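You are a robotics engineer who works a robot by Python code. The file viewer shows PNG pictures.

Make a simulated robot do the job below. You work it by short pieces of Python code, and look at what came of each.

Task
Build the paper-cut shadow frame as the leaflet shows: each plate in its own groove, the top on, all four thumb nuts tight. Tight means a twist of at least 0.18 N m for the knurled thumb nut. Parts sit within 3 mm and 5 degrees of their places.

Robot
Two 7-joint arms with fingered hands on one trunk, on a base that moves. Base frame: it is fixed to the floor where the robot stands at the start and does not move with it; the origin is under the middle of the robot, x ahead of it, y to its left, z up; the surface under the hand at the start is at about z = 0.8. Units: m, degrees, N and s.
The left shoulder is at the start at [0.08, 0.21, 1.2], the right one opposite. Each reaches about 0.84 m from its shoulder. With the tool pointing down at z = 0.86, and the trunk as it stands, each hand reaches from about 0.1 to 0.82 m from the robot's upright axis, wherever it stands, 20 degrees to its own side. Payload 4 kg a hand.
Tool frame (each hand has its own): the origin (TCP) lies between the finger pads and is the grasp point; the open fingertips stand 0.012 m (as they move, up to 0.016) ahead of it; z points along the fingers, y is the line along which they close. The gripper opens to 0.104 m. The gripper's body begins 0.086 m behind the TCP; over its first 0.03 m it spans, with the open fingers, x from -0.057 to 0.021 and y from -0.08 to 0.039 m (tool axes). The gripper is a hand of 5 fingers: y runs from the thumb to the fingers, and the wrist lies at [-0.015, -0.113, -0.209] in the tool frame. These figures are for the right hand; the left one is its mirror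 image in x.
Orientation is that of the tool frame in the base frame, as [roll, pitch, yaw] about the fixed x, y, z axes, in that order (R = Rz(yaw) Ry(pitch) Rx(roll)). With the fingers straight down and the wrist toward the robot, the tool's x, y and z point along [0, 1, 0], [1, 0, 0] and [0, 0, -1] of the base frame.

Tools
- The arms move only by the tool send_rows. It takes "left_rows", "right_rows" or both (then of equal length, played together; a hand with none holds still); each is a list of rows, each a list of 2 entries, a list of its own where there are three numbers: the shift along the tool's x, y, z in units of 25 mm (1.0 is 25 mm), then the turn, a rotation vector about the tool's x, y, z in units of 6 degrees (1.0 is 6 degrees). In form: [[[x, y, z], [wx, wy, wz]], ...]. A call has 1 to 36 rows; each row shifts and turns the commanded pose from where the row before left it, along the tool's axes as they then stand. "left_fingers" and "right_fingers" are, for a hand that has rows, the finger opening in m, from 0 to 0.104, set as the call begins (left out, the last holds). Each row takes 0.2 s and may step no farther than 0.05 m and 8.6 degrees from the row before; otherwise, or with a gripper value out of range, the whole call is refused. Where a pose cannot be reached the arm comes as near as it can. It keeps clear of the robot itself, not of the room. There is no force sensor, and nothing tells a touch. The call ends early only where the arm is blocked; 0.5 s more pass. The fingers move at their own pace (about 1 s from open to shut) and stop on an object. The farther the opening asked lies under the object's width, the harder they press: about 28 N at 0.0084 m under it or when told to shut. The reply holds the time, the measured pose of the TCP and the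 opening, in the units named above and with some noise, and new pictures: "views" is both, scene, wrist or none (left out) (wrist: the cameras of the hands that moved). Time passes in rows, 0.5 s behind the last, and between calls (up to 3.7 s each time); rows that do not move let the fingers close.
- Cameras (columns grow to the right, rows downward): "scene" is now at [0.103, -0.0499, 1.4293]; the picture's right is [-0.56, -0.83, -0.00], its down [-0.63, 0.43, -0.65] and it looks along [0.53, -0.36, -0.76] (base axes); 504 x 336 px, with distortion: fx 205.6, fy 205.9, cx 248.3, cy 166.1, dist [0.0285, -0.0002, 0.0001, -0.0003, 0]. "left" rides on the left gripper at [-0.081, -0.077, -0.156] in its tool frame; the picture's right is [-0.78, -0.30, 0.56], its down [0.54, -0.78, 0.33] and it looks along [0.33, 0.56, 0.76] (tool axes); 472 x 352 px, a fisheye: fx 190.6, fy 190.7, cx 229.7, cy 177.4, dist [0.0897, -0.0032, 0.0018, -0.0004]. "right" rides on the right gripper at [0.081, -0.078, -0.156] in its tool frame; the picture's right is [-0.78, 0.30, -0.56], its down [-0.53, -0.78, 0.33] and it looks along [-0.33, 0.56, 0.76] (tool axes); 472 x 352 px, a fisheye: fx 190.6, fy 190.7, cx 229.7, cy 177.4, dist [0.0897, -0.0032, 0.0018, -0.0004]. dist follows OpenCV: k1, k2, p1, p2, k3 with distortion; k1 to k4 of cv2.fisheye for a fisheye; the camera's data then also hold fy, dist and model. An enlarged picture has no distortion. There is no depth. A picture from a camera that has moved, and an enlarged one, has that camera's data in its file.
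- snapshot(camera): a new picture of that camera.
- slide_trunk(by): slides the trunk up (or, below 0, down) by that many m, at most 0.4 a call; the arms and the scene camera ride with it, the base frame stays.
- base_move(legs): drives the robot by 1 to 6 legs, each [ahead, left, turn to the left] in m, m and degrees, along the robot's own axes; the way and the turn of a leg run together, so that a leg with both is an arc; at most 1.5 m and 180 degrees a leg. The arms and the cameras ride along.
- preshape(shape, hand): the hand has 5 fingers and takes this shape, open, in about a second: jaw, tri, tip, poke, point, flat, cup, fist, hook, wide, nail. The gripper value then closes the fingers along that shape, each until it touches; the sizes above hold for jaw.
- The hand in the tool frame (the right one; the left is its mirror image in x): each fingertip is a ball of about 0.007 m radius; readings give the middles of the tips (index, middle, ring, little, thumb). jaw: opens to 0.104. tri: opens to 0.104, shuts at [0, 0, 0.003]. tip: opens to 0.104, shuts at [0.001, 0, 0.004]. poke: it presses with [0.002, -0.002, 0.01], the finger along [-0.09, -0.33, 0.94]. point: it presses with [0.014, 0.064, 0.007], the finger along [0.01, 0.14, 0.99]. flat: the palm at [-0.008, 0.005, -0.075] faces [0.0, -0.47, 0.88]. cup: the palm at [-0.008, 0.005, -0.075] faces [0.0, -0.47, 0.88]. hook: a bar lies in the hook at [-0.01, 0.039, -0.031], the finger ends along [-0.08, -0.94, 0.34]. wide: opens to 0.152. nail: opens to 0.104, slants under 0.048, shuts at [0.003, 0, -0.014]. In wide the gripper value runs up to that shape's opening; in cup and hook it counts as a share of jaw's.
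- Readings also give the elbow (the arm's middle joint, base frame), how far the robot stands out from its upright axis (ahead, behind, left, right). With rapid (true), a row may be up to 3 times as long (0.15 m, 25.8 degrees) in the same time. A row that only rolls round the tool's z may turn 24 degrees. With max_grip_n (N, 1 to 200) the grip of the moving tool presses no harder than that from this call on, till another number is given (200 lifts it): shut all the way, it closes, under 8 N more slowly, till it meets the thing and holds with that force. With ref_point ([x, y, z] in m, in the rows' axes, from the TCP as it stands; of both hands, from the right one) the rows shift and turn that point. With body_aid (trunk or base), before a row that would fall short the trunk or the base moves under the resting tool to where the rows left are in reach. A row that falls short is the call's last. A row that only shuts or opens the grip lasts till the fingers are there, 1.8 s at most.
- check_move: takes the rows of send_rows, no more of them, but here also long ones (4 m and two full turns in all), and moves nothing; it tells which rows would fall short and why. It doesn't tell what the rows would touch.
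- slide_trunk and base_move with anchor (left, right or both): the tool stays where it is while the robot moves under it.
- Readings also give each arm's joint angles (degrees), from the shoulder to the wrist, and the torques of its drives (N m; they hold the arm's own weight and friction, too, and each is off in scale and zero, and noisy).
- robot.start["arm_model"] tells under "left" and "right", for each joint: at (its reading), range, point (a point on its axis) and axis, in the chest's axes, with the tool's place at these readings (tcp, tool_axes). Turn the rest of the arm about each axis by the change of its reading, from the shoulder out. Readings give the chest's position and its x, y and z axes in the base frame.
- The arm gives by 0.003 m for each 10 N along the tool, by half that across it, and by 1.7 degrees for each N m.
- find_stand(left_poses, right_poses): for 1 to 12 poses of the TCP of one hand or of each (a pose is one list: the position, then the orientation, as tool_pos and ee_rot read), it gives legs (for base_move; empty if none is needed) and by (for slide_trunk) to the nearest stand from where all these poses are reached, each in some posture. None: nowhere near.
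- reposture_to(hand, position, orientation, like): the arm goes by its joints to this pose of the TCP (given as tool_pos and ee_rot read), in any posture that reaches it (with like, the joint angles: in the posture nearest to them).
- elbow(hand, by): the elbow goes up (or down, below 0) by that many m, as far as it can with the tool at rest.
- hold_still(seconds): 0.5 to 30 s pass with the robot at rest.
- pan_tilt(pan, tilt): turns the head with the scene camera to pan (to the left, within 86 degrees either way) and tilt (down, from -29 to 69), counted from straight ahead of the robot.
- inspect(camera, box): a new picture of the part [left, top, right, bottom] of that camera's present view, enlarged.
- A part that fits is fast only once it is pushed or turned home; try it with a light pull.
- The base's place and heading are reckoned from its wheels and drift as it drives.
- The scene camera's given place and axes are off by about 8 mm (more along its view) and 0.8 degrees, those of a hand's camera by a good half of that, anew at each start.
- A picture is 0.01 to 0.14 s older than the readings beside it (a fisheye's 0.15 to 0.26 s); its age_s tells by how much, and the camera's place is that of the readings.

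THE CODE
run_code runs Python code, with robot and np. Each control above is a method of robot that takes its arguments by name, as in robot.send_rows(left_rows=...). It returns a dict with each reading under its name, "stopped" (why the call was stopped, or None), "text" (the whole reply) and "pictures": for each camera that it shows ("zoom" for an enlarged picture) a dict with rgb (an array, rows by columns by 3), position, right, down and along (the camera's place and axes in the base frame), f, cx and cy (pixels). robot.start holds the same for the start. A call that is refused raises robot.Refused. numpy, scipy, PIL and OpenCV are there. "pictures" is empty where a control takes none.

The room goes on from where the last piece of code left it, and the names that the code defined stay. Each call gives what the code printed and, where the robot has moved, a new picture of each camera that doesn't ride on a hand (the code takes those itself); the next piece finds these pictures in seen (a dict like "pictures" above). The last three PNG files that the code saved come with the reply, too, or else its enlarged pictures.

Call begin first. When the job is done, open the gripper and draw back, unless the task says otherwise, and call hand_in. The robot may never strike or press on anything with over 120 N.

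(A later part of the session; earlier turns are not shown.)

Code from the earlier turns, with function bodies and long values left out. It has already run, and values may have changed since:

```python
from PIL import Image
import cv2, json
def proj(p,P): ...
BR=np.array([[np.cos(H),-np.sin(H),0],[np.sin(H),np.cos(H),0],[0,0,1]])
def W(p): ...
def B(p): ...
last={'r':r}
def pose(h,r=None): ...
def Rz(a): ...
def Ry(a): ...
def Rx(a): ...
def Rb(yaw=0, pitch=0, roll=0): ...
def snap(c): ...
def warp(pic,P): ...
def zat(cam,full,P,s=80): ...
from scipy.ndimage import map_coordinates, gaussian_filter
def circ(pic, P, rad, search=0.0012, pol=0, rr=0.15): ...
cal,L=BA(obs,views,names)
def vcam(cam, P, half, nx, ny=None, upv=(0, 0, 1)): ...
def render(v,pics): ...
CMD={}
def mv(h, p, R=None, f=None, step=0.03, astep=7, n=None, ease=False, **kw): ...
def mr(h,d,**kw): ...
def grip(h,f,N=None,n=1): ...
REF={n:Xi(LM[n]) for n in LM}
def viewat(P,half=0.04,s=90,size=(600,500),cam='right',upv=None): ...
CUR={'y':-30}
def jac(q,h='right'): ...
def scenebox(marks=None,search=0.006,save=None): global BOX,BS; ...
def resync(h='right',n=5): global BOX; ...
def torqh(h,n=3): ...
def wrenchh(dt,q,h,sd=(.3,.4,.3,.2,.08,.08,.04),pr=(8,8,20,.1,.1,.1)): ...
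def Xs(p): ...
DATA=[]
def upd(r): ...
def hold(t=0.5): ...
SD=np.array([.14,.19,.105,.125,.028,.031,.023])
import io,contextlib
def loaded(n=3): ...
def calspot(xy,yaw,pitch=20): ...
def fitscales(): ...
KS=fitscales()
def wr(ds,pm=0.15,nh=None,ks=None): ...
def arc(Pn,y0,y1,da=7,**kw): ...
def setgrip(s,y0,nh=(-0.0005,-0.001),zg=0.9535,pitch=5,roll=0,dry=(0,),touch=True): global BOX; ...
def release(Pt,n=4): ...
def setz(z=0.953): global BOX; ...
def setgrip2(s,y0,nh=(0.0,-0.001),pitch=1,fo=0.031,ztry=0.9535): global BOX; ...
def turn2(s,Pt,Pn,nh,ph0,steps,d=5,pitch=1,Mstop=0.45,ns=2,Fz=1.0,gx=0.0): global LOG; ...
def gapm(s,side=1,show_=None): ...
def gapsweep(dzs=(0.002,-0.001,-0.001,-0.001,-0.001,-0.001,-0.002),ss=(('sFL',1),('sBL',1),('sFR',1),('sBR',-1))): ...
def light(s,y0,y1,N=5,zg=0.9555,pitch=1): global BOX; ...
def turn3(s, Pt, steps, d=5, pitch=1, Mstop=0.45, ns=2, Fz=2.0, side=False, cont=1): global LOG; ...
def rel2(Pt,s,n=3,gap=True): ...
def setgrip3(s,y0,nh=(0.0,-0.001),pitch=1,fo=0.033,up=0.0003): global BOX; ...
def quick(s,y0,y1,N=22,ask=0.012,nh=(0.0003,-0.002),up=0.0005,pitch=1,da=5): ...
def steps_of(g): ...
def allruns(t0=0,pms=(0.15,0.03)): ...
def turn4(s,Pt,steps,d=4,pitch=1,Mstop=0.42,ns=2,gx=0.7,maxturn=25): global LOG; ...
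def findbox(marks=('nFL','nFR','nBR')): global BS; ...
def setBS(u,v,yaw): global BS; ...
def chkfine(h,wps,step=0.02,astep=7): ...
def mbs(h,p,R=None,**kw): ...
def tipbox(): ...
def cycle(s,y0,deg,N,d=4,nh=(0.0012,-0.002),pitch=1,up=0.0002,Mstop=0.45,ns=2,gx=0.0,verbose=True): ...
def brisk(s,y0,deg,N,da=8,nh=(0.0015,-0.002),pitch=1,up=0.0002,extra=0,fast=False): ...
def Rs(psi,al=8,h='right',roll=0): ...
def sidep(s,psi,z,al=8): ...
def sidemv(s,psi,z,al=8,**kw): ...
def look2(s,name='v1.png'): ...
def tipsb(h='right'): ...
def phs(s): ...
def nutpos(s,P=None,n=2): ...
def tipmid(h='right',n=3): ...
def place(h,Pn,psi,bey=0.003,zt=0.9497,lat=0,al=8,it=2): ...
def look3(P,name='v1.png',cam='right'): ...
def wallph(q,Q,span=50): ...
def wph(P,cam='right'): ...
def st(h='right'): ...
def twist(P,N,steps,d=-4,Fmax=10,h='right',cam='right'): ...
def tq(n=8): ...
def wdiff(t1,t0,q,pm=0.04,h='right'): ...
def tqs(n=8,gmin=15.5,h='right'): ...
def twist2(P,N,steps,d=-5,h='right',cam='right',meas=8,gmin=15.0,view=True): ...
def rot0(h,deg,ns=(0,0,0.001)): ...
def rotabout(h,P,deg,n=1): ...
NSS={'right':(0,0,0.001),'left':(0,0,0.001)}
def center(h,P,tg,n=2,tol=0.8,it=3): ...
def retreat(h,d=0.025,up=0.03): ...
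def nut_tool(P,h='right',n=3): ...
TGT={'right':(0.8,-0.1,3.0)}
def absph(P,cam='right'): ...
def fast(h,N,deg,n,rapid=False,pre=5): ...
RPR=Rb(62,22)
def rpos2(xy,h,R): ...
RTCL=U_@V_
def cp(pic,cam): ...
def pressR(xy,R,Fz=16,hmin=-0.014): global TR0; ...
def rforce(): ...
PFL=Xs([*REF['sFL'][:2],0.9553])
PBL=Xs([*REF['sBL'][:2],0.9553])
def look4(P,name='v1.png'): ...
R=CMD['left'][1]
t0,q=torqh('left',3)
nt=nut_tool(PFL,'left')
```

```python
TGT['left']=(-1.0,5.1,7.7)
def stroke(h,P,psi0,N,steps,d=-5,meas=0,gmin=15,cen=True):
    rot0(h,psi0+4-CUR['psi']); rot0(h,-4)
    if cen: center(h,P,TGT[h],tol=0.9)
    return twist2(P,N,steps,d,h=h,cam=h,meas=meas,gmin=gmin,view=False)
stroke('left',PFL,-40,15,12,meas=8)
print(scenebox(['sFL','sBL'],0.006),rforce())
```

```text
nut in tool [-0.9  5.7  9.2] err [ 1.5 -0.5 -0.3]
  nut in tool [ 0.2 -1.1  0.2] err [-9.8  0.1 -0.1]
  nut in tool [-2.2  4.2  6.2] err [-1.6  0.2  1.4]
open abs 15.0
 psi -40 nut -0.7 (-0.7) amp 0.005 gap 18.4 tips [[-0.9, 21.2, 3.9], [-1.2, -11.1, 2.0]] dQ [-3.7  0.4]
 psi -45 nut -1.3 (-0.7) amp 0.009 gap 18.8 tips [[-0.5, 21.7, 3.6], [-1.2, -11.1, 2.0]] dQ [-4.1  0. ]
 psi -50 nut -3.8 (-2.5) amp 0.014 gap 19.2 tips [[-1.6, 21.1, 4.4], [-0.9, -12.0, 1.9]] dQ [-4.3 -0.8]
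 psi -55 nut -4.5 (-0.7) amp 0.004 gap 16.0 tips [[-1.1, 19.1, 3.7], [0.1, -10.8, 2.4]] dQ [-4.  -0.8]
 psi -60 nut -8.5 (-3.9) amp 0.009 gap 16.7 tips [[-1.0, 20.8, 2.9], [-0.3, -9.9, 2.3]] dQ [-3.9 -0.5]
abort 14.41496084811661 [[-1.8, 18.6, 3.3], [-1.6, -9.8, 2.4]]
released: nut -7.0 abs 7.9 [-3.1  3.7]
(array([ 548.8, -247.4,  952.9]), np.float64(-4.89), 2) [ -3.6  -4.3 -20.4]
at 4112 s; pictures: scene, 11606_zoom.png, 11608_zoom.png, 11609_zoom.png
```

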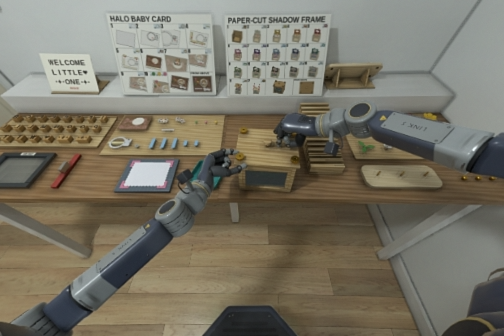

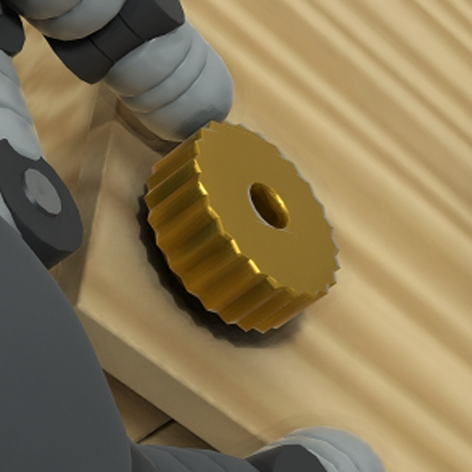

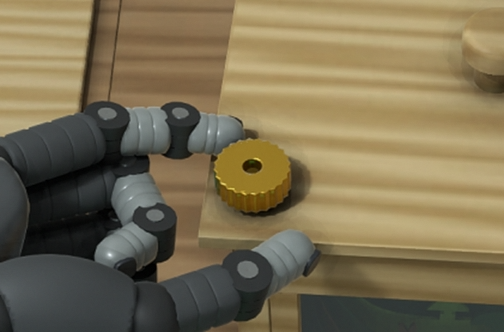

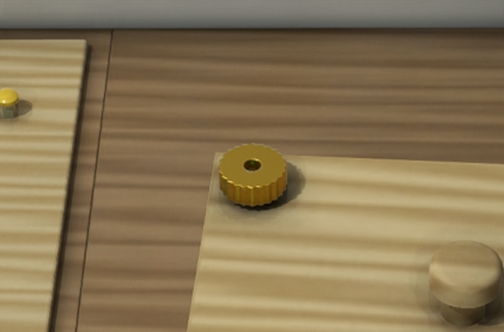

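```python
cal['left']=np.r_[RTCL.T@np.array([0,-0.0051,-0.0069]),0,0,0]
def findhole(q,P,rng=0.012):
    g=np.arange(-0.026,0.02601,0.0004); X,Y=np.meshgrid(g,g); pts=P+np.stack([X,Y,0*X],-1)@BR.T
    im=warp(q,pts)[0].astype(float); br=((im[...,2]<0.42*im[...,0])&(im[...,0]>60)).astype(np.float32); L=im[...,0].astype(np.float32)
    k=np.arange(-28,29)*0.0004; r=np.hypot(*np.meshgrid(k,k)); an=((r>0.0045)&(r<0.0105)).astype(np.float32); an/=an.sum(); di=(r<0.0024).astype(np.float32); di/=di.sum()
    sc=cv2.filter2D(br,-1,an)*(1-cv2.filter2D(L,-1,di)/(cv2.filter2D(L,-1,an)+1)); sc[np.hypot(X,Y)>rng]=-1
    i,j=np.unravel_index(sc.argmax(),sc.shape); return pts[i,j],sc[i,j]
def wph(P,cam='right'):
    full=cp(snap(cam),cam); q=cp(zat(cam,full,P,64),cam); Q,s0=findhole(q,P)
    Q,r_,sc,im=circ(q,Q,0.0032,0.001,0,0.04); Q,r_,sc,im=circ(q,Q,0.0032,0.0005,0,0.04)
    ph,amp,a0=wallph(q,Q)
    if s0<0.25 or amp<0.025: print('   weak find',round(s0,2),round(amp,3))
    return ph,amp,a0,Q,q,s0
TGT['left']=(-0.9,0.0,1.0)
ph,amp,a0,Q,q,s0=wph(PFL,'left'); print(ph,amp,(ph+a0)%15,np.round(B(Q-PFL)*1000,1),s0)
rot0('left',-36-CUR['psi']); rot0('left',-4)
center('left',PFL,TGT['left'],tol=0.9,it=4); print(np.round(B(tipmid('left',2)-PFL)*1000,1),absph(PFL,'left'))
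look4(PFL)
```

```text
-4.37791662964079 0.043254522738066264 6.282986202014314 [ 0.1 -1.2  0. ] 0.6712217
  nut in tool [-0.1  6.2  9.5] err [10.3 -0.6 -2. ]
  nut in tool [0.6 1.1 3.7] err [ 2.6 -0.7 -1.9]
  nut in tool [-0.5 -0.8  0.9] err [-0.6 -0.5 -0.4]
[ 2.  -0.  -5.9] 5.427912864871843
at 4120 s; pictures: scene, v1.png
```

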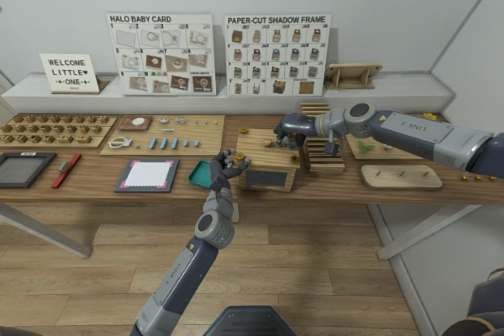

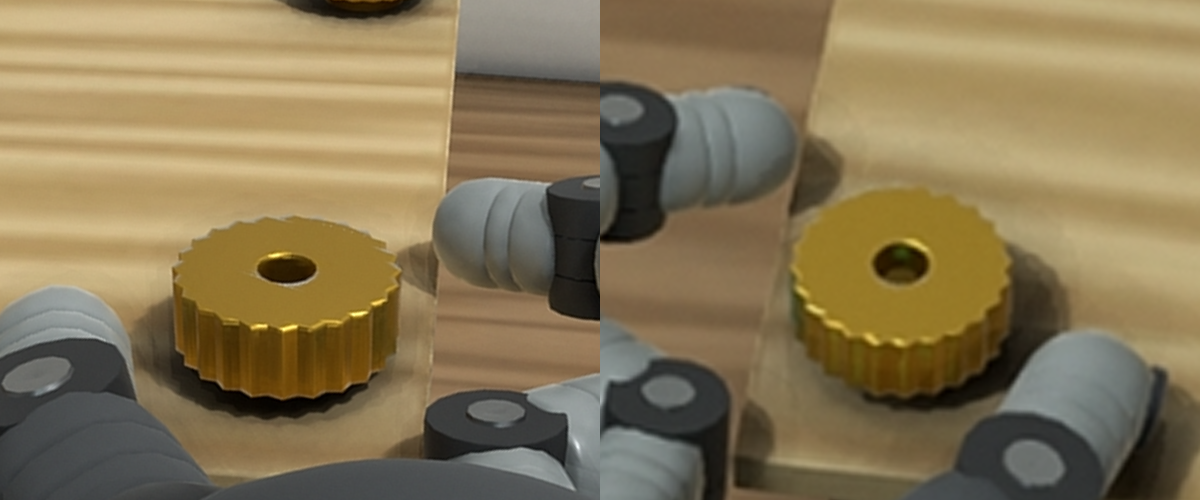

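```python
twist2(PFL,15,12,h='left',cam='left',meas=8,view=False)
```

```text
open abs 5.4
 psi -40 nut -0.5 (-0.5) amp 0.068 gap 18.9 tips [[-0.6, 13.3, 4.0], [-0.5, -19.6, 3.6]] dQ [-0.3  0.5]
 psi -45 nut -0.9 (-0.5) amp 0.057 gap 19.4 tips [[-3.1, 13.6, 4.6], [-1.6, -19.7, 3.2]] dQ [ 1.9 -0. ]
 psi -50 nut -3.2 (-2.3) amp 0.062 gap 19.4 tips [[-3.1, 13.6, 4.6], [-1.6, -19.7, 3.2]] dQ [ 2.2 -0.4]
 psi -55 nut -7.1 (-3.9) amp 0.063 gap 19.4 tips [[-3.1, 13.6, 4.6], [-1.6, -19.7, 3.2]] dQ [1.6 0.1]
 psi -60 nut -10.5 (-3.4) amp 0.067 gap 18.3 tips [[-1.8, 12.6, 4.0], [-1.6, -19.7, 3.2]] dQ [1.1 0.3]
 psi -65 nut -12.9 (-2.4) amp 0.061 gap 20.1 tips [[-0.2, 14.4, 3.6], [-1.6, -19.7, 3.2]] dQ [0.7 0.9]
 psi -70 nut -15.6 (-2.7) amp 0.052 gap 20.1 tips [[-0.2, 14.4, 3.6], [-1.6, -19.7, 3.2]] dQ [0.9 0.5]
 psi -75 nut -19.1 (-3.5) amp 0.052 gap 20.1 tips [[-0.2, 14.4, 3.6], [-1.6, -19.7, 3.2]] dQ [1.  0.5]
 psi -80 nut -18.1 (1.0) amp 0.061 gap 18.6 tips [[-0.2, 14.4, 3.6], [-1.0, -18.1, 1.7]] dQ [1.3 3.3]
 psi -85 nut -18.3 (-0.2) amp 0.069 gap 17.0 tips [[-1.3, 13.9, 4.3], [-2.7, -17.0, 2.9]] dQ [3.  3.9]
 psi -90 nut -17.7 (0.6) amp 0.068 gap 15.8 tips [[-2.5, 12.8, 3.6], [-2.7, -17.0, 2.9]] dQ [3.4 4.9]
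 psi -95 nut -19.3 (-1.6) amp 0.065 gap 17.3 tips [[-1.5, 14.5, 4.0], [-0.7, -16.7, 2.4]] dQ [3.7 5.7]
abort dQ
released: nut -18.1 abs 2.4 [3.9 0.1]
at 4131 s; pictures: scene, 11674_zoom.png, 11677_zoom.png, 11680_zoom.png
```

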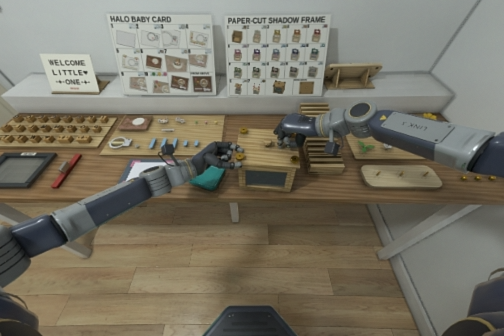

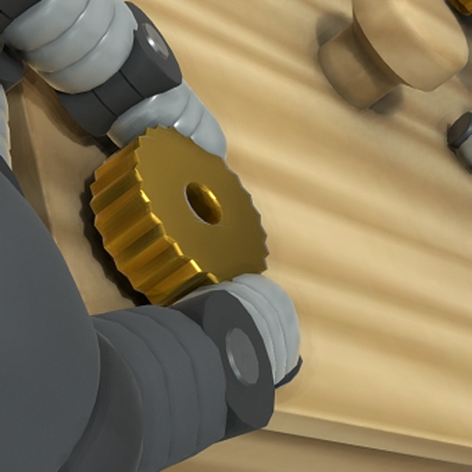

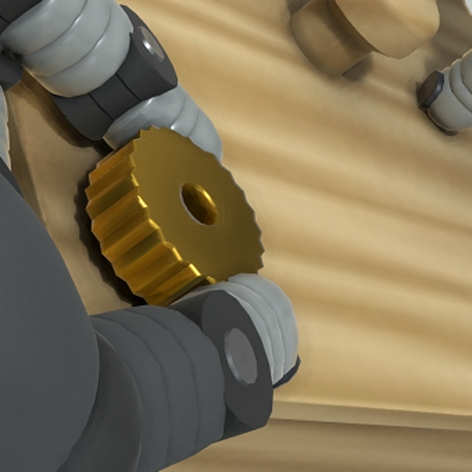

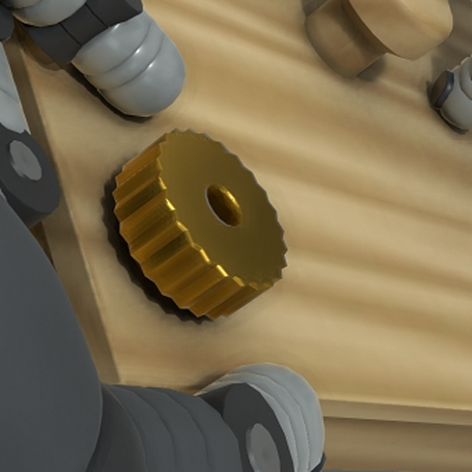

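```python
n0=len(DATA)
def rp(x,h,y=-0.036): mv('right',rpos2((x,y),h,RPR),RPR,step=0.002)
rp(0,0.005); rp(-0.012,0.005); rp(0.012,0.005)
# free references, arriving in -u and in +u
rp(-0.004,0.005); fm,qm=tqs(5,-99); rp(-0.012,0.005); rp(0.004,0.005); fp,qp=tqs(5,-99)
rp(0.012,0.005); rp(0.012,-0.0015); rp(-0.004,-0.0015); t1=np.array([last['r']['right_joint torques']]); cm,q=tqs(8,-99)
print('drag -u first',wdiff(t1,fm,qm)[0][:3],'early',wdiff(cm[:3],fm,qm)[0][:3],'late',wdiff(cm[-3:],fm,qm)[0][:3],'all',wdiff(cm,fm,qm))
rp(-0.012,-0.0015); rp(0.004,-0.0015); t1=np.array([last['r']['right_joint torques']]); cpp,q=tqs(8,-99)
print('drag +u first',wdiff(t1,fp,qp)[0][:3],'early',wdiff(cpp[:3],fp,qp)[0][:3],'late',wdiff(cpp[-3:],fp,qp)[0][:3],'all',wdiff(cpp,fp,qp))
rp(0.004,0.005)
for d in DATA[n0:]: d['bad']=True
print(scenebox(['sFL','sBL'],0.008))
```

```text
drag -u first [-2.22 -0.26 -5.07] early [-1.65 -0.61 -5.35] late [-1.19 -1.48 -6.1 ] all (array([-1.61, -0.95, -5.67, -0.03,  0.01,  0.02]), np.float64(0.047), np.float64(1.7))
drag +u first [ 2.52 -0.41 -6.66] early [ 2.2   0.61 -5.9 ] late [ 0.66 -0.63 -5.79] all (array([ 1.34, -0.11, -5.91, -0.02,  0.02,  0.06]), np.float64(0.046), np.float64(1.3))
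(array([ 549.1, -247.5,  952.8]), np.float64(-4.86), 2)
at 4166 s; pictures: scene, 11721_zoom.png, 11722_zoom.png
```

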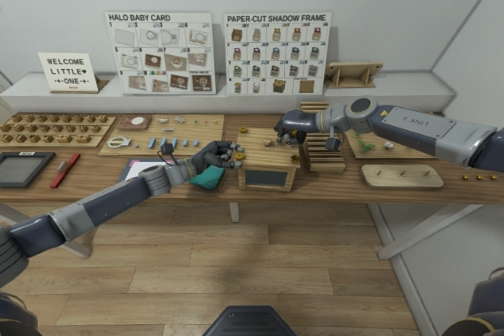

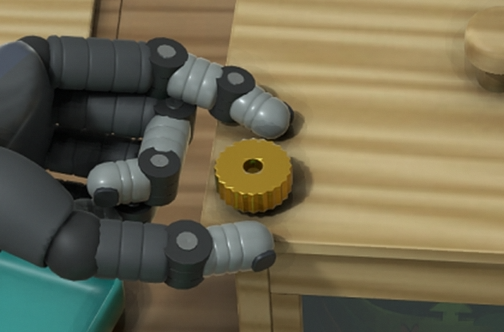

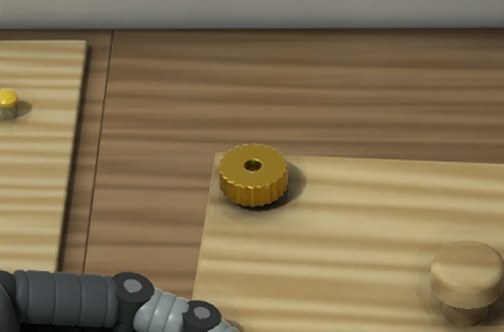

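```python
n0=len(DATA)
rp(0,0.005); TR0,q=torqh('right',2); rp(0,-0.005); rp(0,-0.0105); print(rforce())
print(np.round(B(tipmid('left',2)-PFL)*1000,1),CUR)
R=CMD['left'][1]; zh=R[:,2]*[1,1,0]; zh/=np.linalg.norm(zh); p00=CMD['left'][0].copy()
def lp(s,dz): mv('left',p00+zh*s+[0,0,dz],R,step=0.002)
lp(-0.010,0.002); lp(0.0,0.002); ff,qf=tqs(5,-99,'left'); lp(-0.010,0.002); fb,qb=tqs(5,-99,'left')
lp(-0.010,-0.006); print(np.round(np.array(last['r']['left_fingertips'])[[0,4]]*1000,1).tolist(),wdiff(np.array([last['r']['left_joint torques']]),fb,qb,h='left')[0][:3])
for s,ref,qq in ((0.0,ff,qf),(-0.010,fb,qb),(0.0,ff,qf),(-0.010,fb,qb)):
    lp(s,-0.006); t1=np.array([last['r']['left_joint torques']]); c,q=tqs(3,-99,'left')
    print(s,'first',wdiff(t1,ref,qq,h='left',pm=0.15)[0][:3],'then',wdiff(c,ref,qq,h='left',pm=0.15)[0][:3],np.round(np.array(last['r']['left_fingertips'])[0]*1000,1))
lp(-0.010,0.002); lp(0,0.0)
for d in DATA[n0:]: d['bad']=True
```

```text
!! off [-1.1 -0.3  9.2] 0.8 None
[  1.2   0.8 -19.1]
[-1.8 -2.9 -6.4] {'y': 75, 'psi': -95}
[[-1.8, 28.6, 4.2], [0.0, -28.9, 2.4]] [-0.72 -1.16 -8.99]
!! off [2.7 4.5 6.4] 1.2 None
0.0 first [ -0.49  -9.85 -14.08] then [ -1.22  -9.19 -13.57] [ 0.4 27.3  3.8]
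!! off [-1.2 -4.5  6.3] 1.2 None
-0.01 first [  3.52   0.89 -11.95] then [  2.33   2.4  -11.64] [ 0.6 29.3  3.8]
!! off [2.8 5.2 6.3] 1.2 None
0.0 first [ -3.45  -9.61 -13.2 ] then [ -2.3   -8.43 -12.02] [ 0.3 26.7  3.6]
!! off [-2.7 -4.6  6.7] 1.2 None
-0.01 first [  4.56   1.65 -11.67] then [  1.89   2.47 -12.48] [-0.1 28.8  4.4]
at 4199 s; pictures: scene
```

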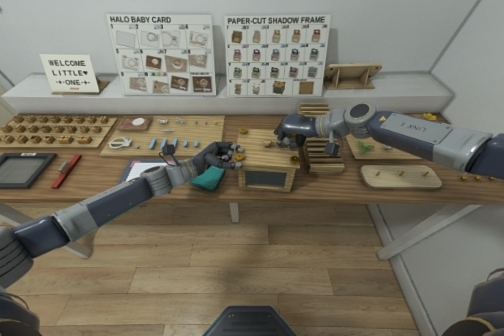

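```python
def twist3(P,N,steps,d=-12,h='left',gmin=15.0,pre=6,dqm=0.0045):
    ph,amp,a0,Q0,q,sc=wph(P,h); ab=(ph+a0)%15; a_start=ab; tot=0; log=[]
    grip(h,0.0,N,pre)
    try:
        for i in range(steps+1):
            if i: rot0(h,d,NSS[h])
            g,ft=st(h)
            ph,amp,a0,Q,q,sc=wph(Q0,h); a2=(ph+a0)%15; lo=-d+0.5 if i else 7.5; lo=max(lo,7.5); dd=(a2-ab+lo)%15-lo; tot+=dd; ab=a2
            dq=CMD[h][1].T@(Q-Q0)*1000
            log.append('[%.1f g%.1f x%.0f/%.0f dq %.1f,%.1f]'%(dd,g,ft[0,0],ft[1,0],dq[1],dq[2]))
            if g<gmin or np.abs(ft[:,0]).max()>4 or np.linalg.norm((Q-Q0)[:2])>dqm: log.append('abort'); break
    finally:
        grip(h,0.042,N,4)
    ph,amp,a0,Q,q,sc=wph(Q0,h); a2=(ph+a0)%15; tot+=(a2-ab+7.5)%15-7.5
    print(' N',N,'start %.1f'%a_start,' '.join(log),'=> %.1f (abs %.1f)'%(tot,a2)); return tot
def stroke(h,P,psi0,N,steps=3,d=-12,**kw):
    rot0(h,psi0+4-CUR['psi']); rot0(h,-4)
    with contextlib.redirect_stdout(io.StringIO()) as f_: center(h,P,TGT[h],tol=0.9,it=4,n=2)
    print(f_.getvalue().strip().split('\n')[-1]); return twist3(P,N,steps,d,h,**kw)
mr('left',[0,0,0.001],step=0.002)
print(scenebox(['sFL','sBL'],0.008)); PFL=Xs([*REF['sFL'][:2],0.9553]); PFL[2]=0.9555
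TGT['left']=(-0.9,0.0,1.5)
for k in range(2): stroke('left',PFL,-55,16)
print(scenebox(['sFL','sBL'],0.008))
```

```text
(array([ 549. , -247.4,  952.8]), np.float64(-4.87), 2)
nut in tool [-1.5 -0.5  1.3] err [-0.5 -0.2  0.6]
 N 16 start 0.5 [-0.5 g19.9 x-1/-1 dq 0.5,-0.7] [1.0 g18.9 x-1/-1 dq -1.3,-0.6] [-0.2 g20.3 x-1/-1 dq -1.8,-0.3] [1.0 g18.1 x0/-1 dq -0.2,-4.0] => 2.0 (abs 2.4)
  nut in tool [-1.5 -1.2  0. ] err [-1.8  0.5  0.8]
 N 16 start 15.0 [0.2 g20.1 x-0/-1 dq 0.9,1.0] [0.4 g19.3 x0/-1 dq -0.4,1.6] [-1.0 g20.8 x-1/-1 dq -1.2,1.7] [-10.8 g18.7 x-2/-1 dq -0.2,3.1] => -10.2 (abs 4.8)
(array([ 549. , -247.5,  952.8]), np.float64(-4.85), 2)
at 4226 s; pictures: scene, 11831_zoom.png, 11833_zoom.png, 11834_zoom.png
```

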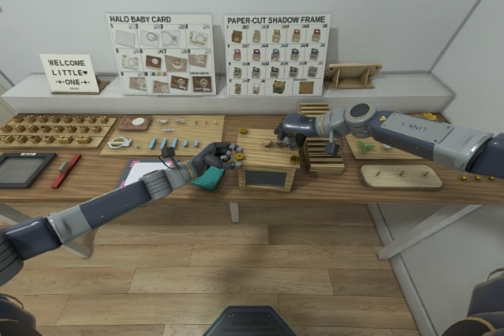

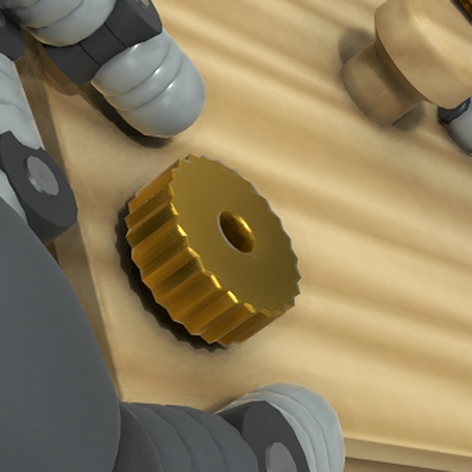

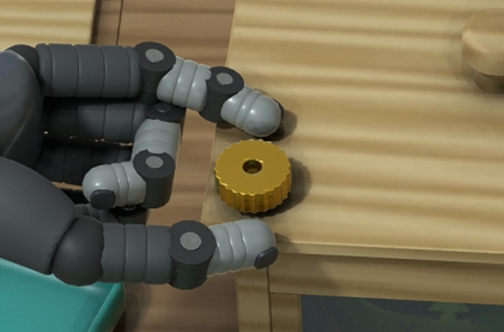

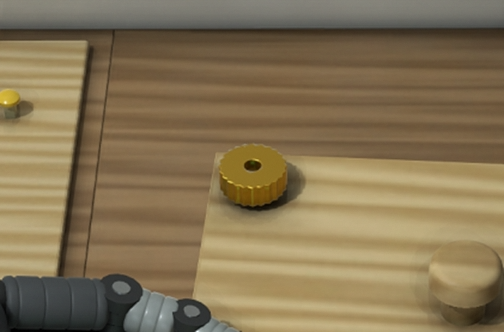

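```python
n0=len(DATA)
print(np.round(B(tipmid('left',2)-PFL)*1000,1),CUR)
R=CMD['left'][1]; zh=R[:,2]*[1,1,0]; zh/=np.linalg.norm(zh); p00=CMD['left'][0].copy()
lp(-0.014,0.003); lp(0.002,0.003); ff,qf=tqs(4,-99,'left'); lp(-0.014,0.003); fb,qb=tqs(4,-99,'left')
dz=-0.001
while dz>-0.0051:
    lp(-0.014,dz); t,q=tqs(2,-99,'left'); f=wdiff(t,fb,qb,h='left',pm=0.15)[0][:3]; print(dz,f)
    if f[2]<-3.0: break
    dz-=0.001
for s,ref,qq in ((0.002,ff,qf),(-0.014,fb,qb),(0.002,ff,qf),(-0.014,fb,qb)):
    lp(s,dz); t1=np.array([last['r']['left_joint torques']]); e=B(pose('left')[0]-CMD['left'][0])*1000; c,q=tqs(2,-99,'left')
    print(s,'first',wdiff(t1,ref,qq,h='left',pm=0.15)[0][:3],'then',wdiff(c,ref,qq,h='left',pm=0.15)[0][:3],np.round(e,1),np.round(np.array(last['r']['left_fingertips'])[0]*1000,1))
lp(-0.014,0.002); lp(0,0.0)
for d in DATA[n0:]: d['bad']=True
```

```text
[-1.4 -1.5 -4.4] {'y': 75, 'psi': -91}
-0.001 [ 1.95 -0.58 -1.48]
-0.002 [-0.15 -0.08 -2.84]
-0.003 [-2.22 -0.94 -4.45]
0.002 first [-2.06 -0.25 -4.24] then [ 0.43 -0.73 -5.52] [1.6 2.3 2. ] [ 0.1 28.8  3.7]
-0.014 first [-0.3   2.61 -4.19] then [ 1.43  0.7  -5.43] [ 0.7 -1.9  1.5] [ 0.7 27.4  4.3]
0.002 first [-0.14 -1.32 -5.26] then [-1.76 -0.88 -4.22] [2.7 0.4 2.9] [ 0.4 27.7  3.9]
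-0.014 first [-2.75  2.76 -4.39] then [-0.36  1.1  -4.38] [ 0.4 -0.1  1.6] [ 0.  27.1  4.2]
at 4257 s; pictures: scene
```

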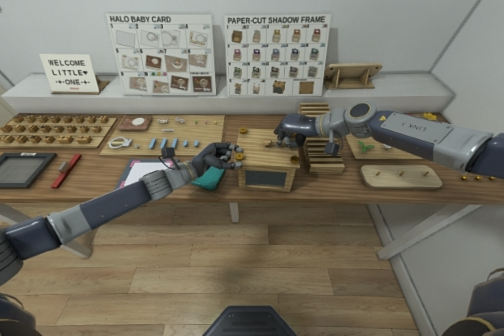

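```python
def pulltest(N,up=0.007,P=None):
    P=PFL if P is None else P
    with contextlib.redirect_stdout(io.StringIO()): center('left',P,TGT['left'],tol=0.9,it=3,n=2)
    p00=CMD['left'][0].copy(); R=CMD['left'][1]
    mv('left',p00+[0,0,up],R,step=0.004); ref,qq=tqs(3,-99,'left'); Q_free=wph(P,'left')[3]
    mv('left',p00,R,step=0.004); a0=absph(P,'left')
    grip('left',0.0,N,12 if N<8 else 7); g0,ft0=st('left'); w0=last['r']['left_gripper_width']
    try:
        mv('left',p00+[0,0,up],R,step=0.004); t1=np.array([last['r']['left_joint torques']]); g,ft=st('left'); e=B(pose('left')[0]-CMD['left'][0])*1000
        t2,q=tqs(1,-99,'left'); look4(P)
        print('N',N,'gap',round(g0,1),round(w0*1000,1),np.round(ft0,1).tolist(),'->',round(g,1),np.round(ft,1).tolist(),'lag',np.round(e,1))
        print('  F first',wdiff(t1,ref,qq,h='left',pm=0.15)[0][:3],'next',wdiff(t2,ref,qq,h='left',pm=0.15)[0][:3])
    finally:
        grip('left',0.042,N,4); mv('left',p00,R,step=0.004)
    print('  phase',round(a0,1),round(absph(P,'left'),1))
n0=len(DATA)
rot0('left',20); rot0('left',-4)
pulltest(6)
for d in DATA[n0:]: d['bad']=True
```

```text
N 6 gap 19.3 17.0 [[-0.3, 14.6, 4.2], [-0.3, -18.7, 3.6]] -> 19.0 [[-0.3, 14.6, 4.2], [2.4, -18.3, 2.8]] lag [ 1.8 -2.1 -2.1]
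  F first [-3.72  1.12  7.75] next [-2.56  1.33  6.95]
  phase 3.4 3.6
at 4273 s; pictures: scene, v1.png
```

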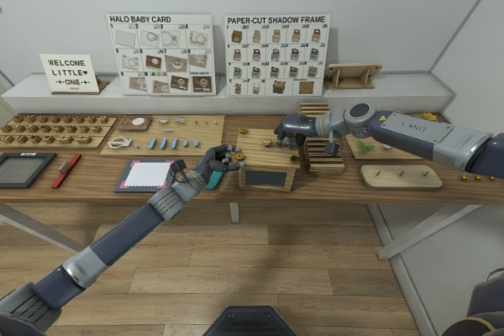

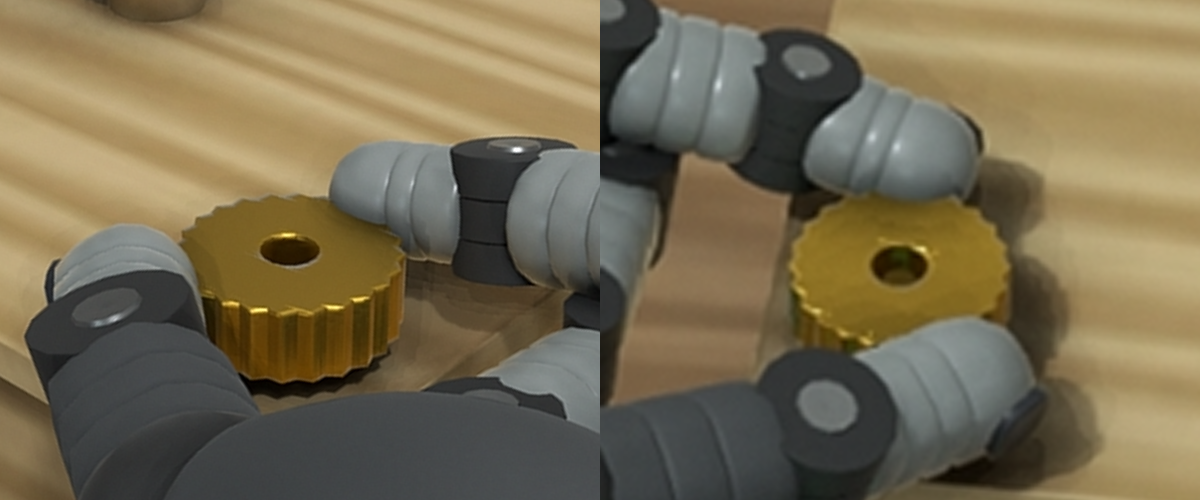

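```python
n0=len(DATA)
with contextlib.redirect_stdout(io.StringIO()): rp(0,-0.017)
print(rforce())
pulltest(16,0.008)
for d in DATA[n0:]: d['bad']=True
```

```text
[  3.7   2.2 -28.5]
N 16 gap 19.4 19.6 [[-0.8, 15.9, 4.0], [-0.9, -17.5, 3.0]] -> 19.2 [[0.3, 14.7, 4.6], [3.1, -18.4, 3.7]] lag [-0.1 -0.8 -1.7]
  F first [ 1.15  1.93 10.41] next [ 2.16  2.11 10.61]
  phase 4.0 4.0
at 4290 s; pictures: scene, v1.png
```

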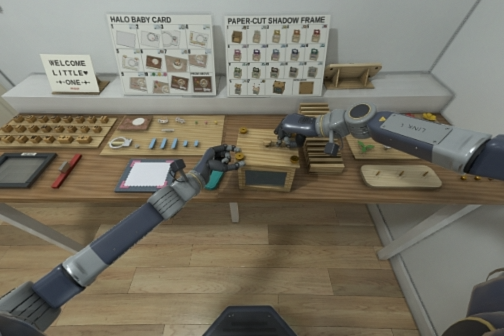

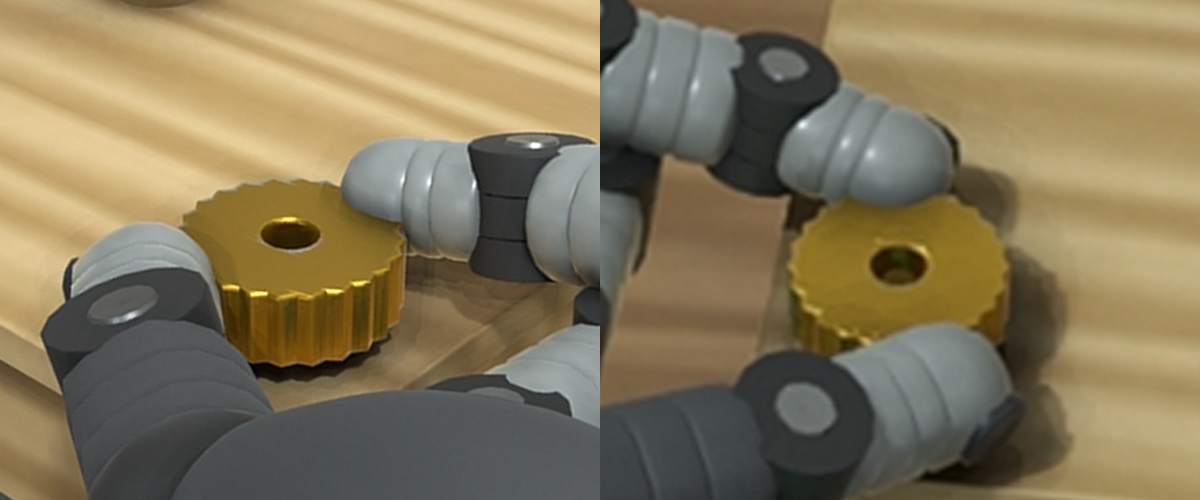

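```python
n0=len(DATA)
retreat('left',0.04,0.03)
with contextlib.redirect_stdout(io.StringIO()): rp(0,0.008)
mr('right',[0,0,0.10],step=0.02); resync('right',3)
print(scenebox(['sFL','sBL'],0.008))
# right hand: in front of the robot, palm toward the scene camera
NP=np.array([0,-0.47,0.88]); NP/=np.linalg.norm(NP); FD=np.array([0,NP[2],-NP[1]]); PALM=np.array([-0.008,0.005,-0.075])
def Rp(psi,h='right',pitch=0,roll=0):
    # palm down, fingers along heading psi (bench)
    f=np.array([1.,0,0]); n=np.array([0,0,-1.]); A=np.c_[np.cross(f,n),f,n]; T=np.c_[np.cross(FD,NP),FD,NP]
    return BR@Rz(psi)@Ry(pitch)@Rx(roll)@A@T.T
print(np.round(Rp(62).T@Rb(62,28),3))
R=Rp(55); pt=W([0.47,-0.27,1.09])-R@PALM
if chkfine('right',[(B(pt),R)]):
    mbs('right',B(pt),R,step=0.02); upd(robot.preshape(shape='flat',hand='right'))
    ft=np.array(last['r']['right_fingertips']); print(np.round(np.c_[(ft-PALM)@np.cross(FD,NP),(ft-PALM)@FD,(ft-PALM)@NP]*1000,1))
    P=pt+R@PALM
    a,_=viewat(P,0.14,150,(600,500),'scene'); b,_=viewat(P,0.12,200,(600,500),'left'); c,_=viewat(P,0.08,200,(600,500),'right'); Image.fromarray(np.hstack([a,b,c])).save('v1.png')
for d in DATA[n0:]: d['bad']=True
```

```text
resync [ 1.3 -1.9 -2.4] [-0.04  0.1   0.13]
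(array([ 549.2, -247.3,  952.7]), np.float64(-4.86), 2)
[[ 1.     0.     0.   ]
 [ 0.     1.    -0.002]
 [ 0.     0.002  1.   ]]
5 every row is in reach
[[ 18.7 104.    2.4]
 [ -3.2 113.5   4.7]
 [-23.6 102.7  11.6]
 [-47.9  76.3  14.2]
 [ 52.   57.8   1.1]]
at 4301 s; pictures: scene, v1.png
```

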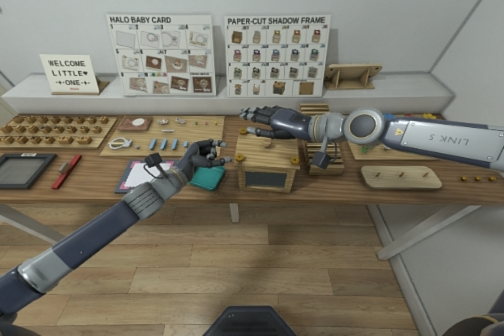

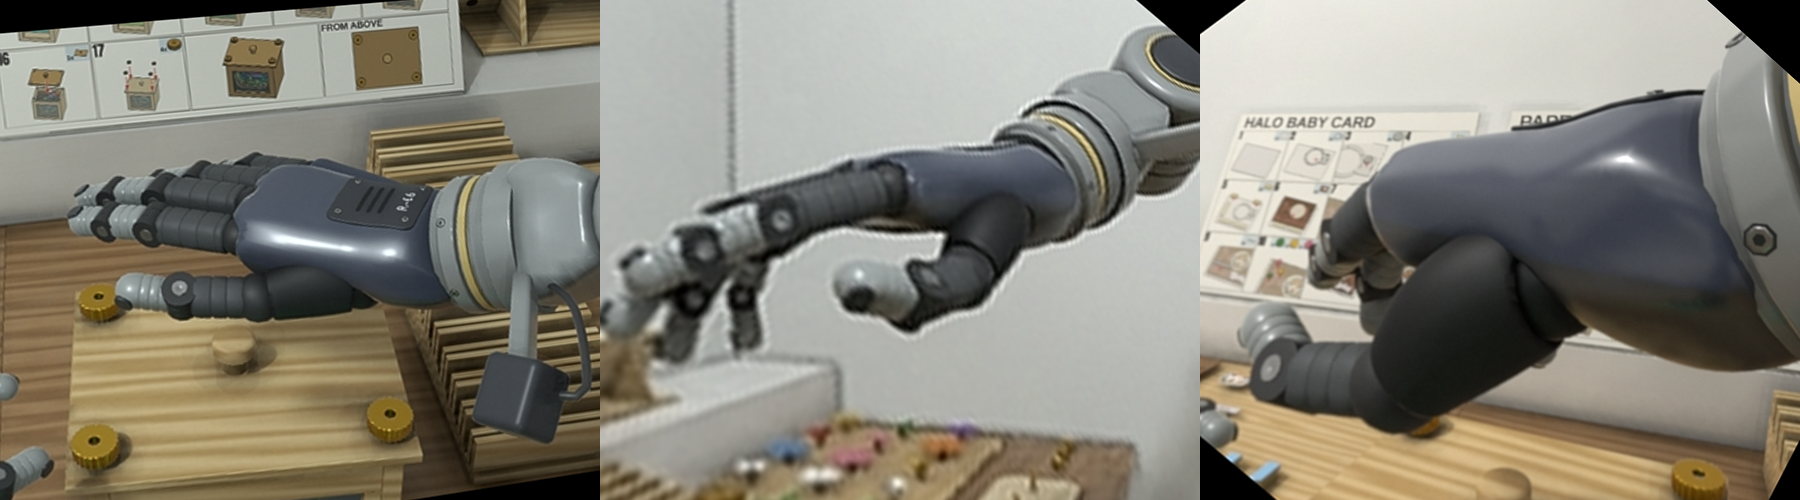

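```python
n0=len(DATA)
R=Rp(60,roll=115); P=W([0.42,-0.27,1.15]); print(np.round(B(R@NP),2)); pt=P-R@PALM
if chkfine('right',[(B(pt),R)]):
    mbs('right',B(pt),R,step=0.02)
    a,v=viewat(P,0.075,130,(900,800),'scene')
    a=np.ascontiguousarray(a); X_=np.cross(FD,NP)
    for dx in (-0.02,0,0.02):
        for dy in (-0.04,-0.02,0,0.02):
            uv=proj(v,P+R@(X_*dx+FD*dy)); cv2.circle(a,(int(uv[0]),int(uv[1])),3,(255,0,0) if dx==0 and dy==0 else (255,255,0),-1)
    b,_=viewat(P,0.09,160,(900,800),'left')
    Image.fromarray(np.hstack([a,b])).save('v1.png')
for d in DATA[n0:]: d['bad']=True
```

```text
[-0.78  0.45  0.42]
17 every row is in reach
at 4305 s; pictures: scene, v1.png
```

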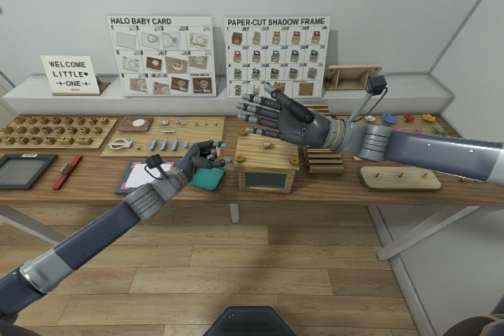

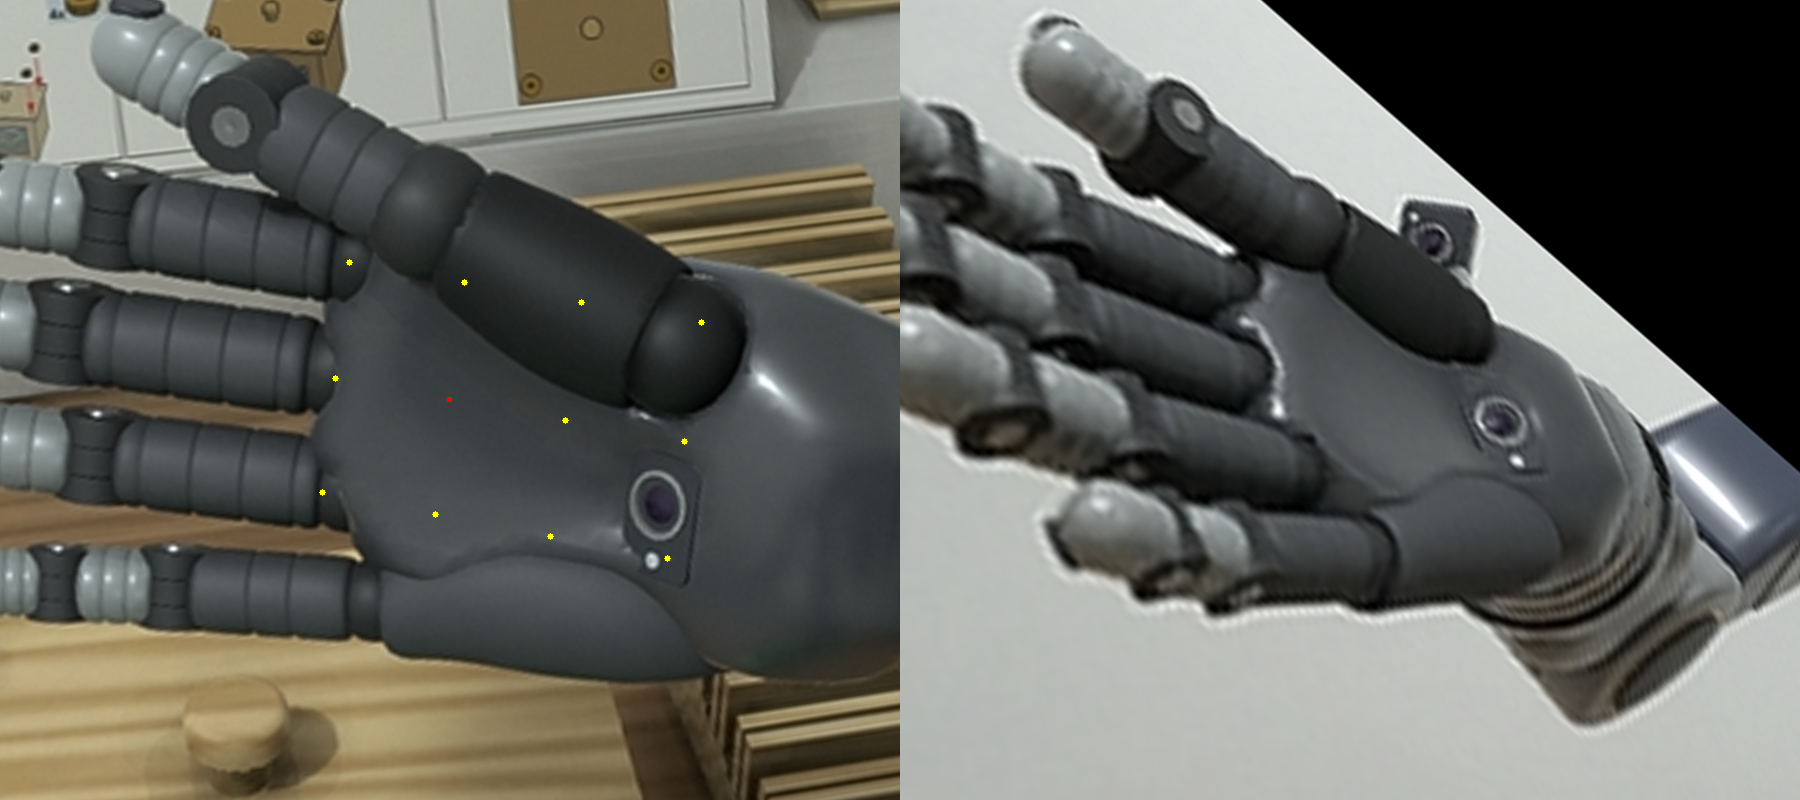

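```python
n0=len(DATA)
print(np.round(B(CMD['left'][0]),3))
Rl=Rs(-50,8,'left'); pl=np.array([0.41,0.0,0.93])
if chkfine('left',[(np.array([0.41,0.0,0.99]),Rl),(pl,Rl)]):
    mbs('left',np.array([0.41,0.0,0.99]),Rl,step=0.02); mbs('left',pl,Rl,step=0.02); resync('left',2)
PP={'right':PALM+np.cross(FD,NP)*(-0.010)}; print(PP,np.cross(FD,NP))
PP['left']=PP['right']*[-1,1,1]
def pp(h,P,psi,dz,pitch=0,roll=0):
    R=Rp(psi,h,pitch,roll); return np.array([P[0],P[1],0.9553+dz])-R@PP[h],R
PFL=Xs([*REF['sFL'][:2],0.9553]); PFL[2]=0.9555
print('scene phase',absph(PFL,'scene'),'left',absph(PFL,'left'))
p,R=pp('right',PFL,65,0.12); p2,R2=pp('right',PFL,65,0.0); p3,R3=pp('right',PFL,45,-0.01)
if chkfine('right',[(B(p),R),(B(p2),R2),(B(p3),R3)],step=0.03,astep=8):
    mbs('right',B(p),R,step=0.02); resync('right',2)
    p,R=pp('right',PFL,65,0.025); mbs('right',B(p),R,step=0.015)
def look5(P,cam='left',half=0.07):
    a,_=viewat(P,half,110,(800,560),cam); b,_=viewat(P,half*1.3,110,(800,560),'scene'); Image.fromarray(np.hstack([a,b])).save('v1.png')
look5(PFL)
for d in DATA[n0:]: d['bad']=True
```

```text
[ 0.484 -0.121  0.988]
11 every row is in reach
 resync [1.2 0.9 2. ] [-0.1  -0.01 -0.3 ]
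{'right': array([-0.018,  0.005, -0.075])} [ 1.  0. -0.]
   weak find 0.69 0.007
   weak find 0.18 0.023
scene phase 5.216129184761769 left 2.922548347752212
22 every row is in reach
 resync [-4.6  1.6  1.1] [0.15 0.28 0.  ]
at 4318 s; pictures: scene, v1.png
```

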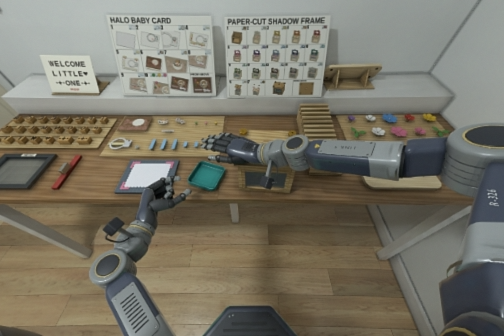

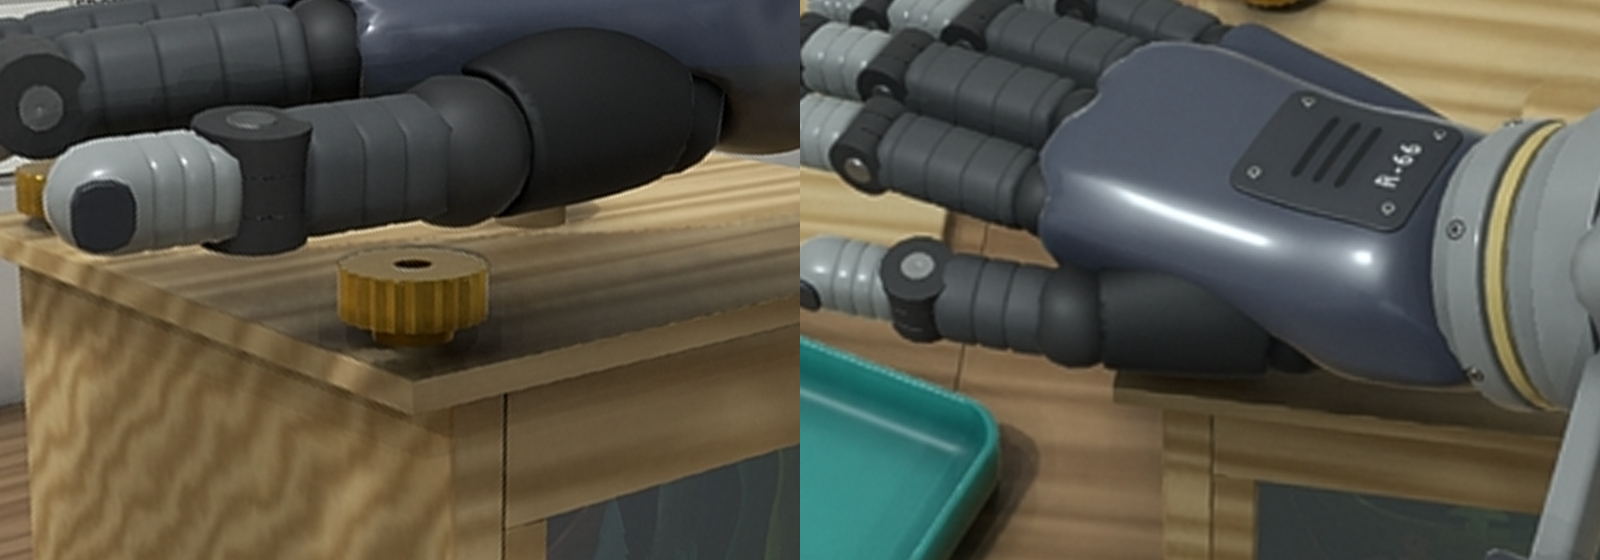

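```python
def sideph(P,cam='left',save=None):
    full=cp(snap(cam),cam); q=cp(zat(cam,full,P,60),cam); v=vcam(full['position'],P-[0,0,0.005],0.03,600,400,(0,0,1)); im=render(v,[q]); f=im.astype(float)
    m=((f[...,2]<0.30*f[...,0])&(f[...,0]>55)&(f[...,1]<0.9*f[...,0])).astype(np.uint8); m=cv2.morphologyEx(m,cv2.MORPH_CLOSE,np.ones((5,15),np.uint8)); m=cv2.morphologyEx(m,cv2.MORPH_OPEN,np.ones((15,15),np.uint8))
    n_,lab,stt,cen=cv2.connectedComponentsWithStats(m); k=1+np.argmax(stt[1:,4]); mm=lab==k
    wd=mm.sum(1); rows=np.where(wd>0.93*wd.max())[0]; xl=np.mean([np.argmax(mm[r]) for r in rows]); xr=np.mean([599-np.argmax(mm[r,::-1]) for r in rows]); xc=(xl+xr)/2; rr=(xr-xl)/2
    el=np.arcsin((full['position']-P)[2]/np.linalg.norm(full['position']-P)); a=np.radians(np.linspace(-55,55,441)); yc=rows.mean()
    ss=[]
    for dy in np.linspace(-14,22,10):
        ss.append(cv2.remap(f[...,0].astype(np.float32)+f[...,1].astype(np.float32),(xc+rr*0.97*np.sin(a)).astype(np.float32)[None],(yc+dy+rr*np.sin(el)*(np.cos(a)-0.3)).astype(np.float32)[None],cv2.INTER_LINEAR)[0])
    s=np.log(np.mean(ss,0)+8); s=s-gaussian_filter(s,40); wn=np.hanning(len(s)); kk=np.sum(s*wn*np.exp(1j*24*a))/wn.sum()
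    if save is not None: im=np.ascontiguousarray(im); cv2.line(im,(int(xl),int(yc)),(int(xr),int(yc)),(255,0,0),1); save.append(im)
    return round(np.degrees(np.angle(kk))/24%15,2),round(abs(kk),3),round(xc/10,1),round(rr/10,1),round(yc/10,1)
ims=[]; print(sideph(PFL,save=ims),sideph(PFL))
n0=len(DATA); PS=dict(psi=65,pitch=0,roll=0)
def pmv(h,P,psi,dz,step=0.003,**kw):
    p,R=pp(h,P,psi,dz,PS['pitch'],PS['roll']); PS['psi']=psi; PS['dz']=dz
    with contextlib.redirect_stdout(io.StringIO()): mv(h,p,R,step=step,**kw)
def pstate(h,P):
    p,R=pose(h); c=p+R@PP[h]; n=B(R@NP); return np.round(B(c-P)*1000,1),np.round(np.degrees(n[:2]),1)
def pforce(h,ref,n=1,first=False):
    t,q=(np.array([last['r'][h+'_joint torques']]),np.array(last['r'][h+'_joint angles'])) if first else tqs(n,-99,h)
    ks=KS if h=='right' else np.ones(7); dt=(t.mean(0)-ref.mean(0))/ks; J=jac(q,h); sd=np.sqrt(SD**2*(1/len(t)+1/len(ref))+(0.02*dt)**2)
    r_=B(CMD[h][1]@PP[h]); S=np.eye(6); S[3:,:3]=np.array([[0,-r_[2],r_[1]],[r_[2],0,-r_[0]],[-r_[1],r_[0],0]])
    A=np.r_[(J@S)/sd[:,None],np.diag([1/30,1/30,1/80,1/1.,1/1.,1/1.])]; x=np.linalg.lstsq(A,np.r_[dt/sd,np.zeros(6)],rcond=None)[0]; return np.round(x,2)
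pmv('right',PFL,65,0.012,0.006); REFP,q=tqs(4,-99)
for dz in (0.009,0.006,0.003,0.0,-0.003,-0.006):
    pmv('right',PFL,65,dz); w=pforce('right',REFP,1); print(dz,w,pstate('right',PFL))
    if w[2]<-9: break
look5(PFL)
for d in DATA[n0:]: d['bad']=True
Image.fromarray(ims[0]).save('v2.png')
```

```text
(np.float64(10.8), np.float64(0.028), np.float64(32.4), np.float64(12.4), np.float64(18.8)) (np.float64(10.97), np.float64(0.028), np.float64(32.3), np.float64(12.4), np.float64(18.8))
0.009 [-0.95 -0.41  0.68 -0.27  0.12 -0.11] (array([ 0.5, -0.1,  9.7]), array([-0.3,  0. ]))
0.006 [ 0.14  0.17  0.   -0.13  0.09  0.  ] (array([1.8, 1.4, 7.2]), array([-0.3,  0. ]))
0.003 [-0.66 -0.03  1.36 -0.63  0.3  -0.1 ] (array([2.7, 1.3, 4.5]), array([-0.3,  0. ]))
0.0 [-0.63 -0.21  0.11 -0.06  0.04 -0.04] (array([3. , 0.8, 0.5]), array([-0.3,  0. ]))
-0.003 [-0.96 -0.16  0.9  -0.38  0.15 -0.12] (array([ 1.9,  0.4, -1.1]), array([-0.3,  0. ]))
-0.006 [-1.63 -2.3  -3.76  0.39 -0.25 -0.01] (array([ 2.1, -1.2, -3.4]), array([-0.2, -0.1]))
at 4328 s; pictures: scene, v1.png, v2.png
```

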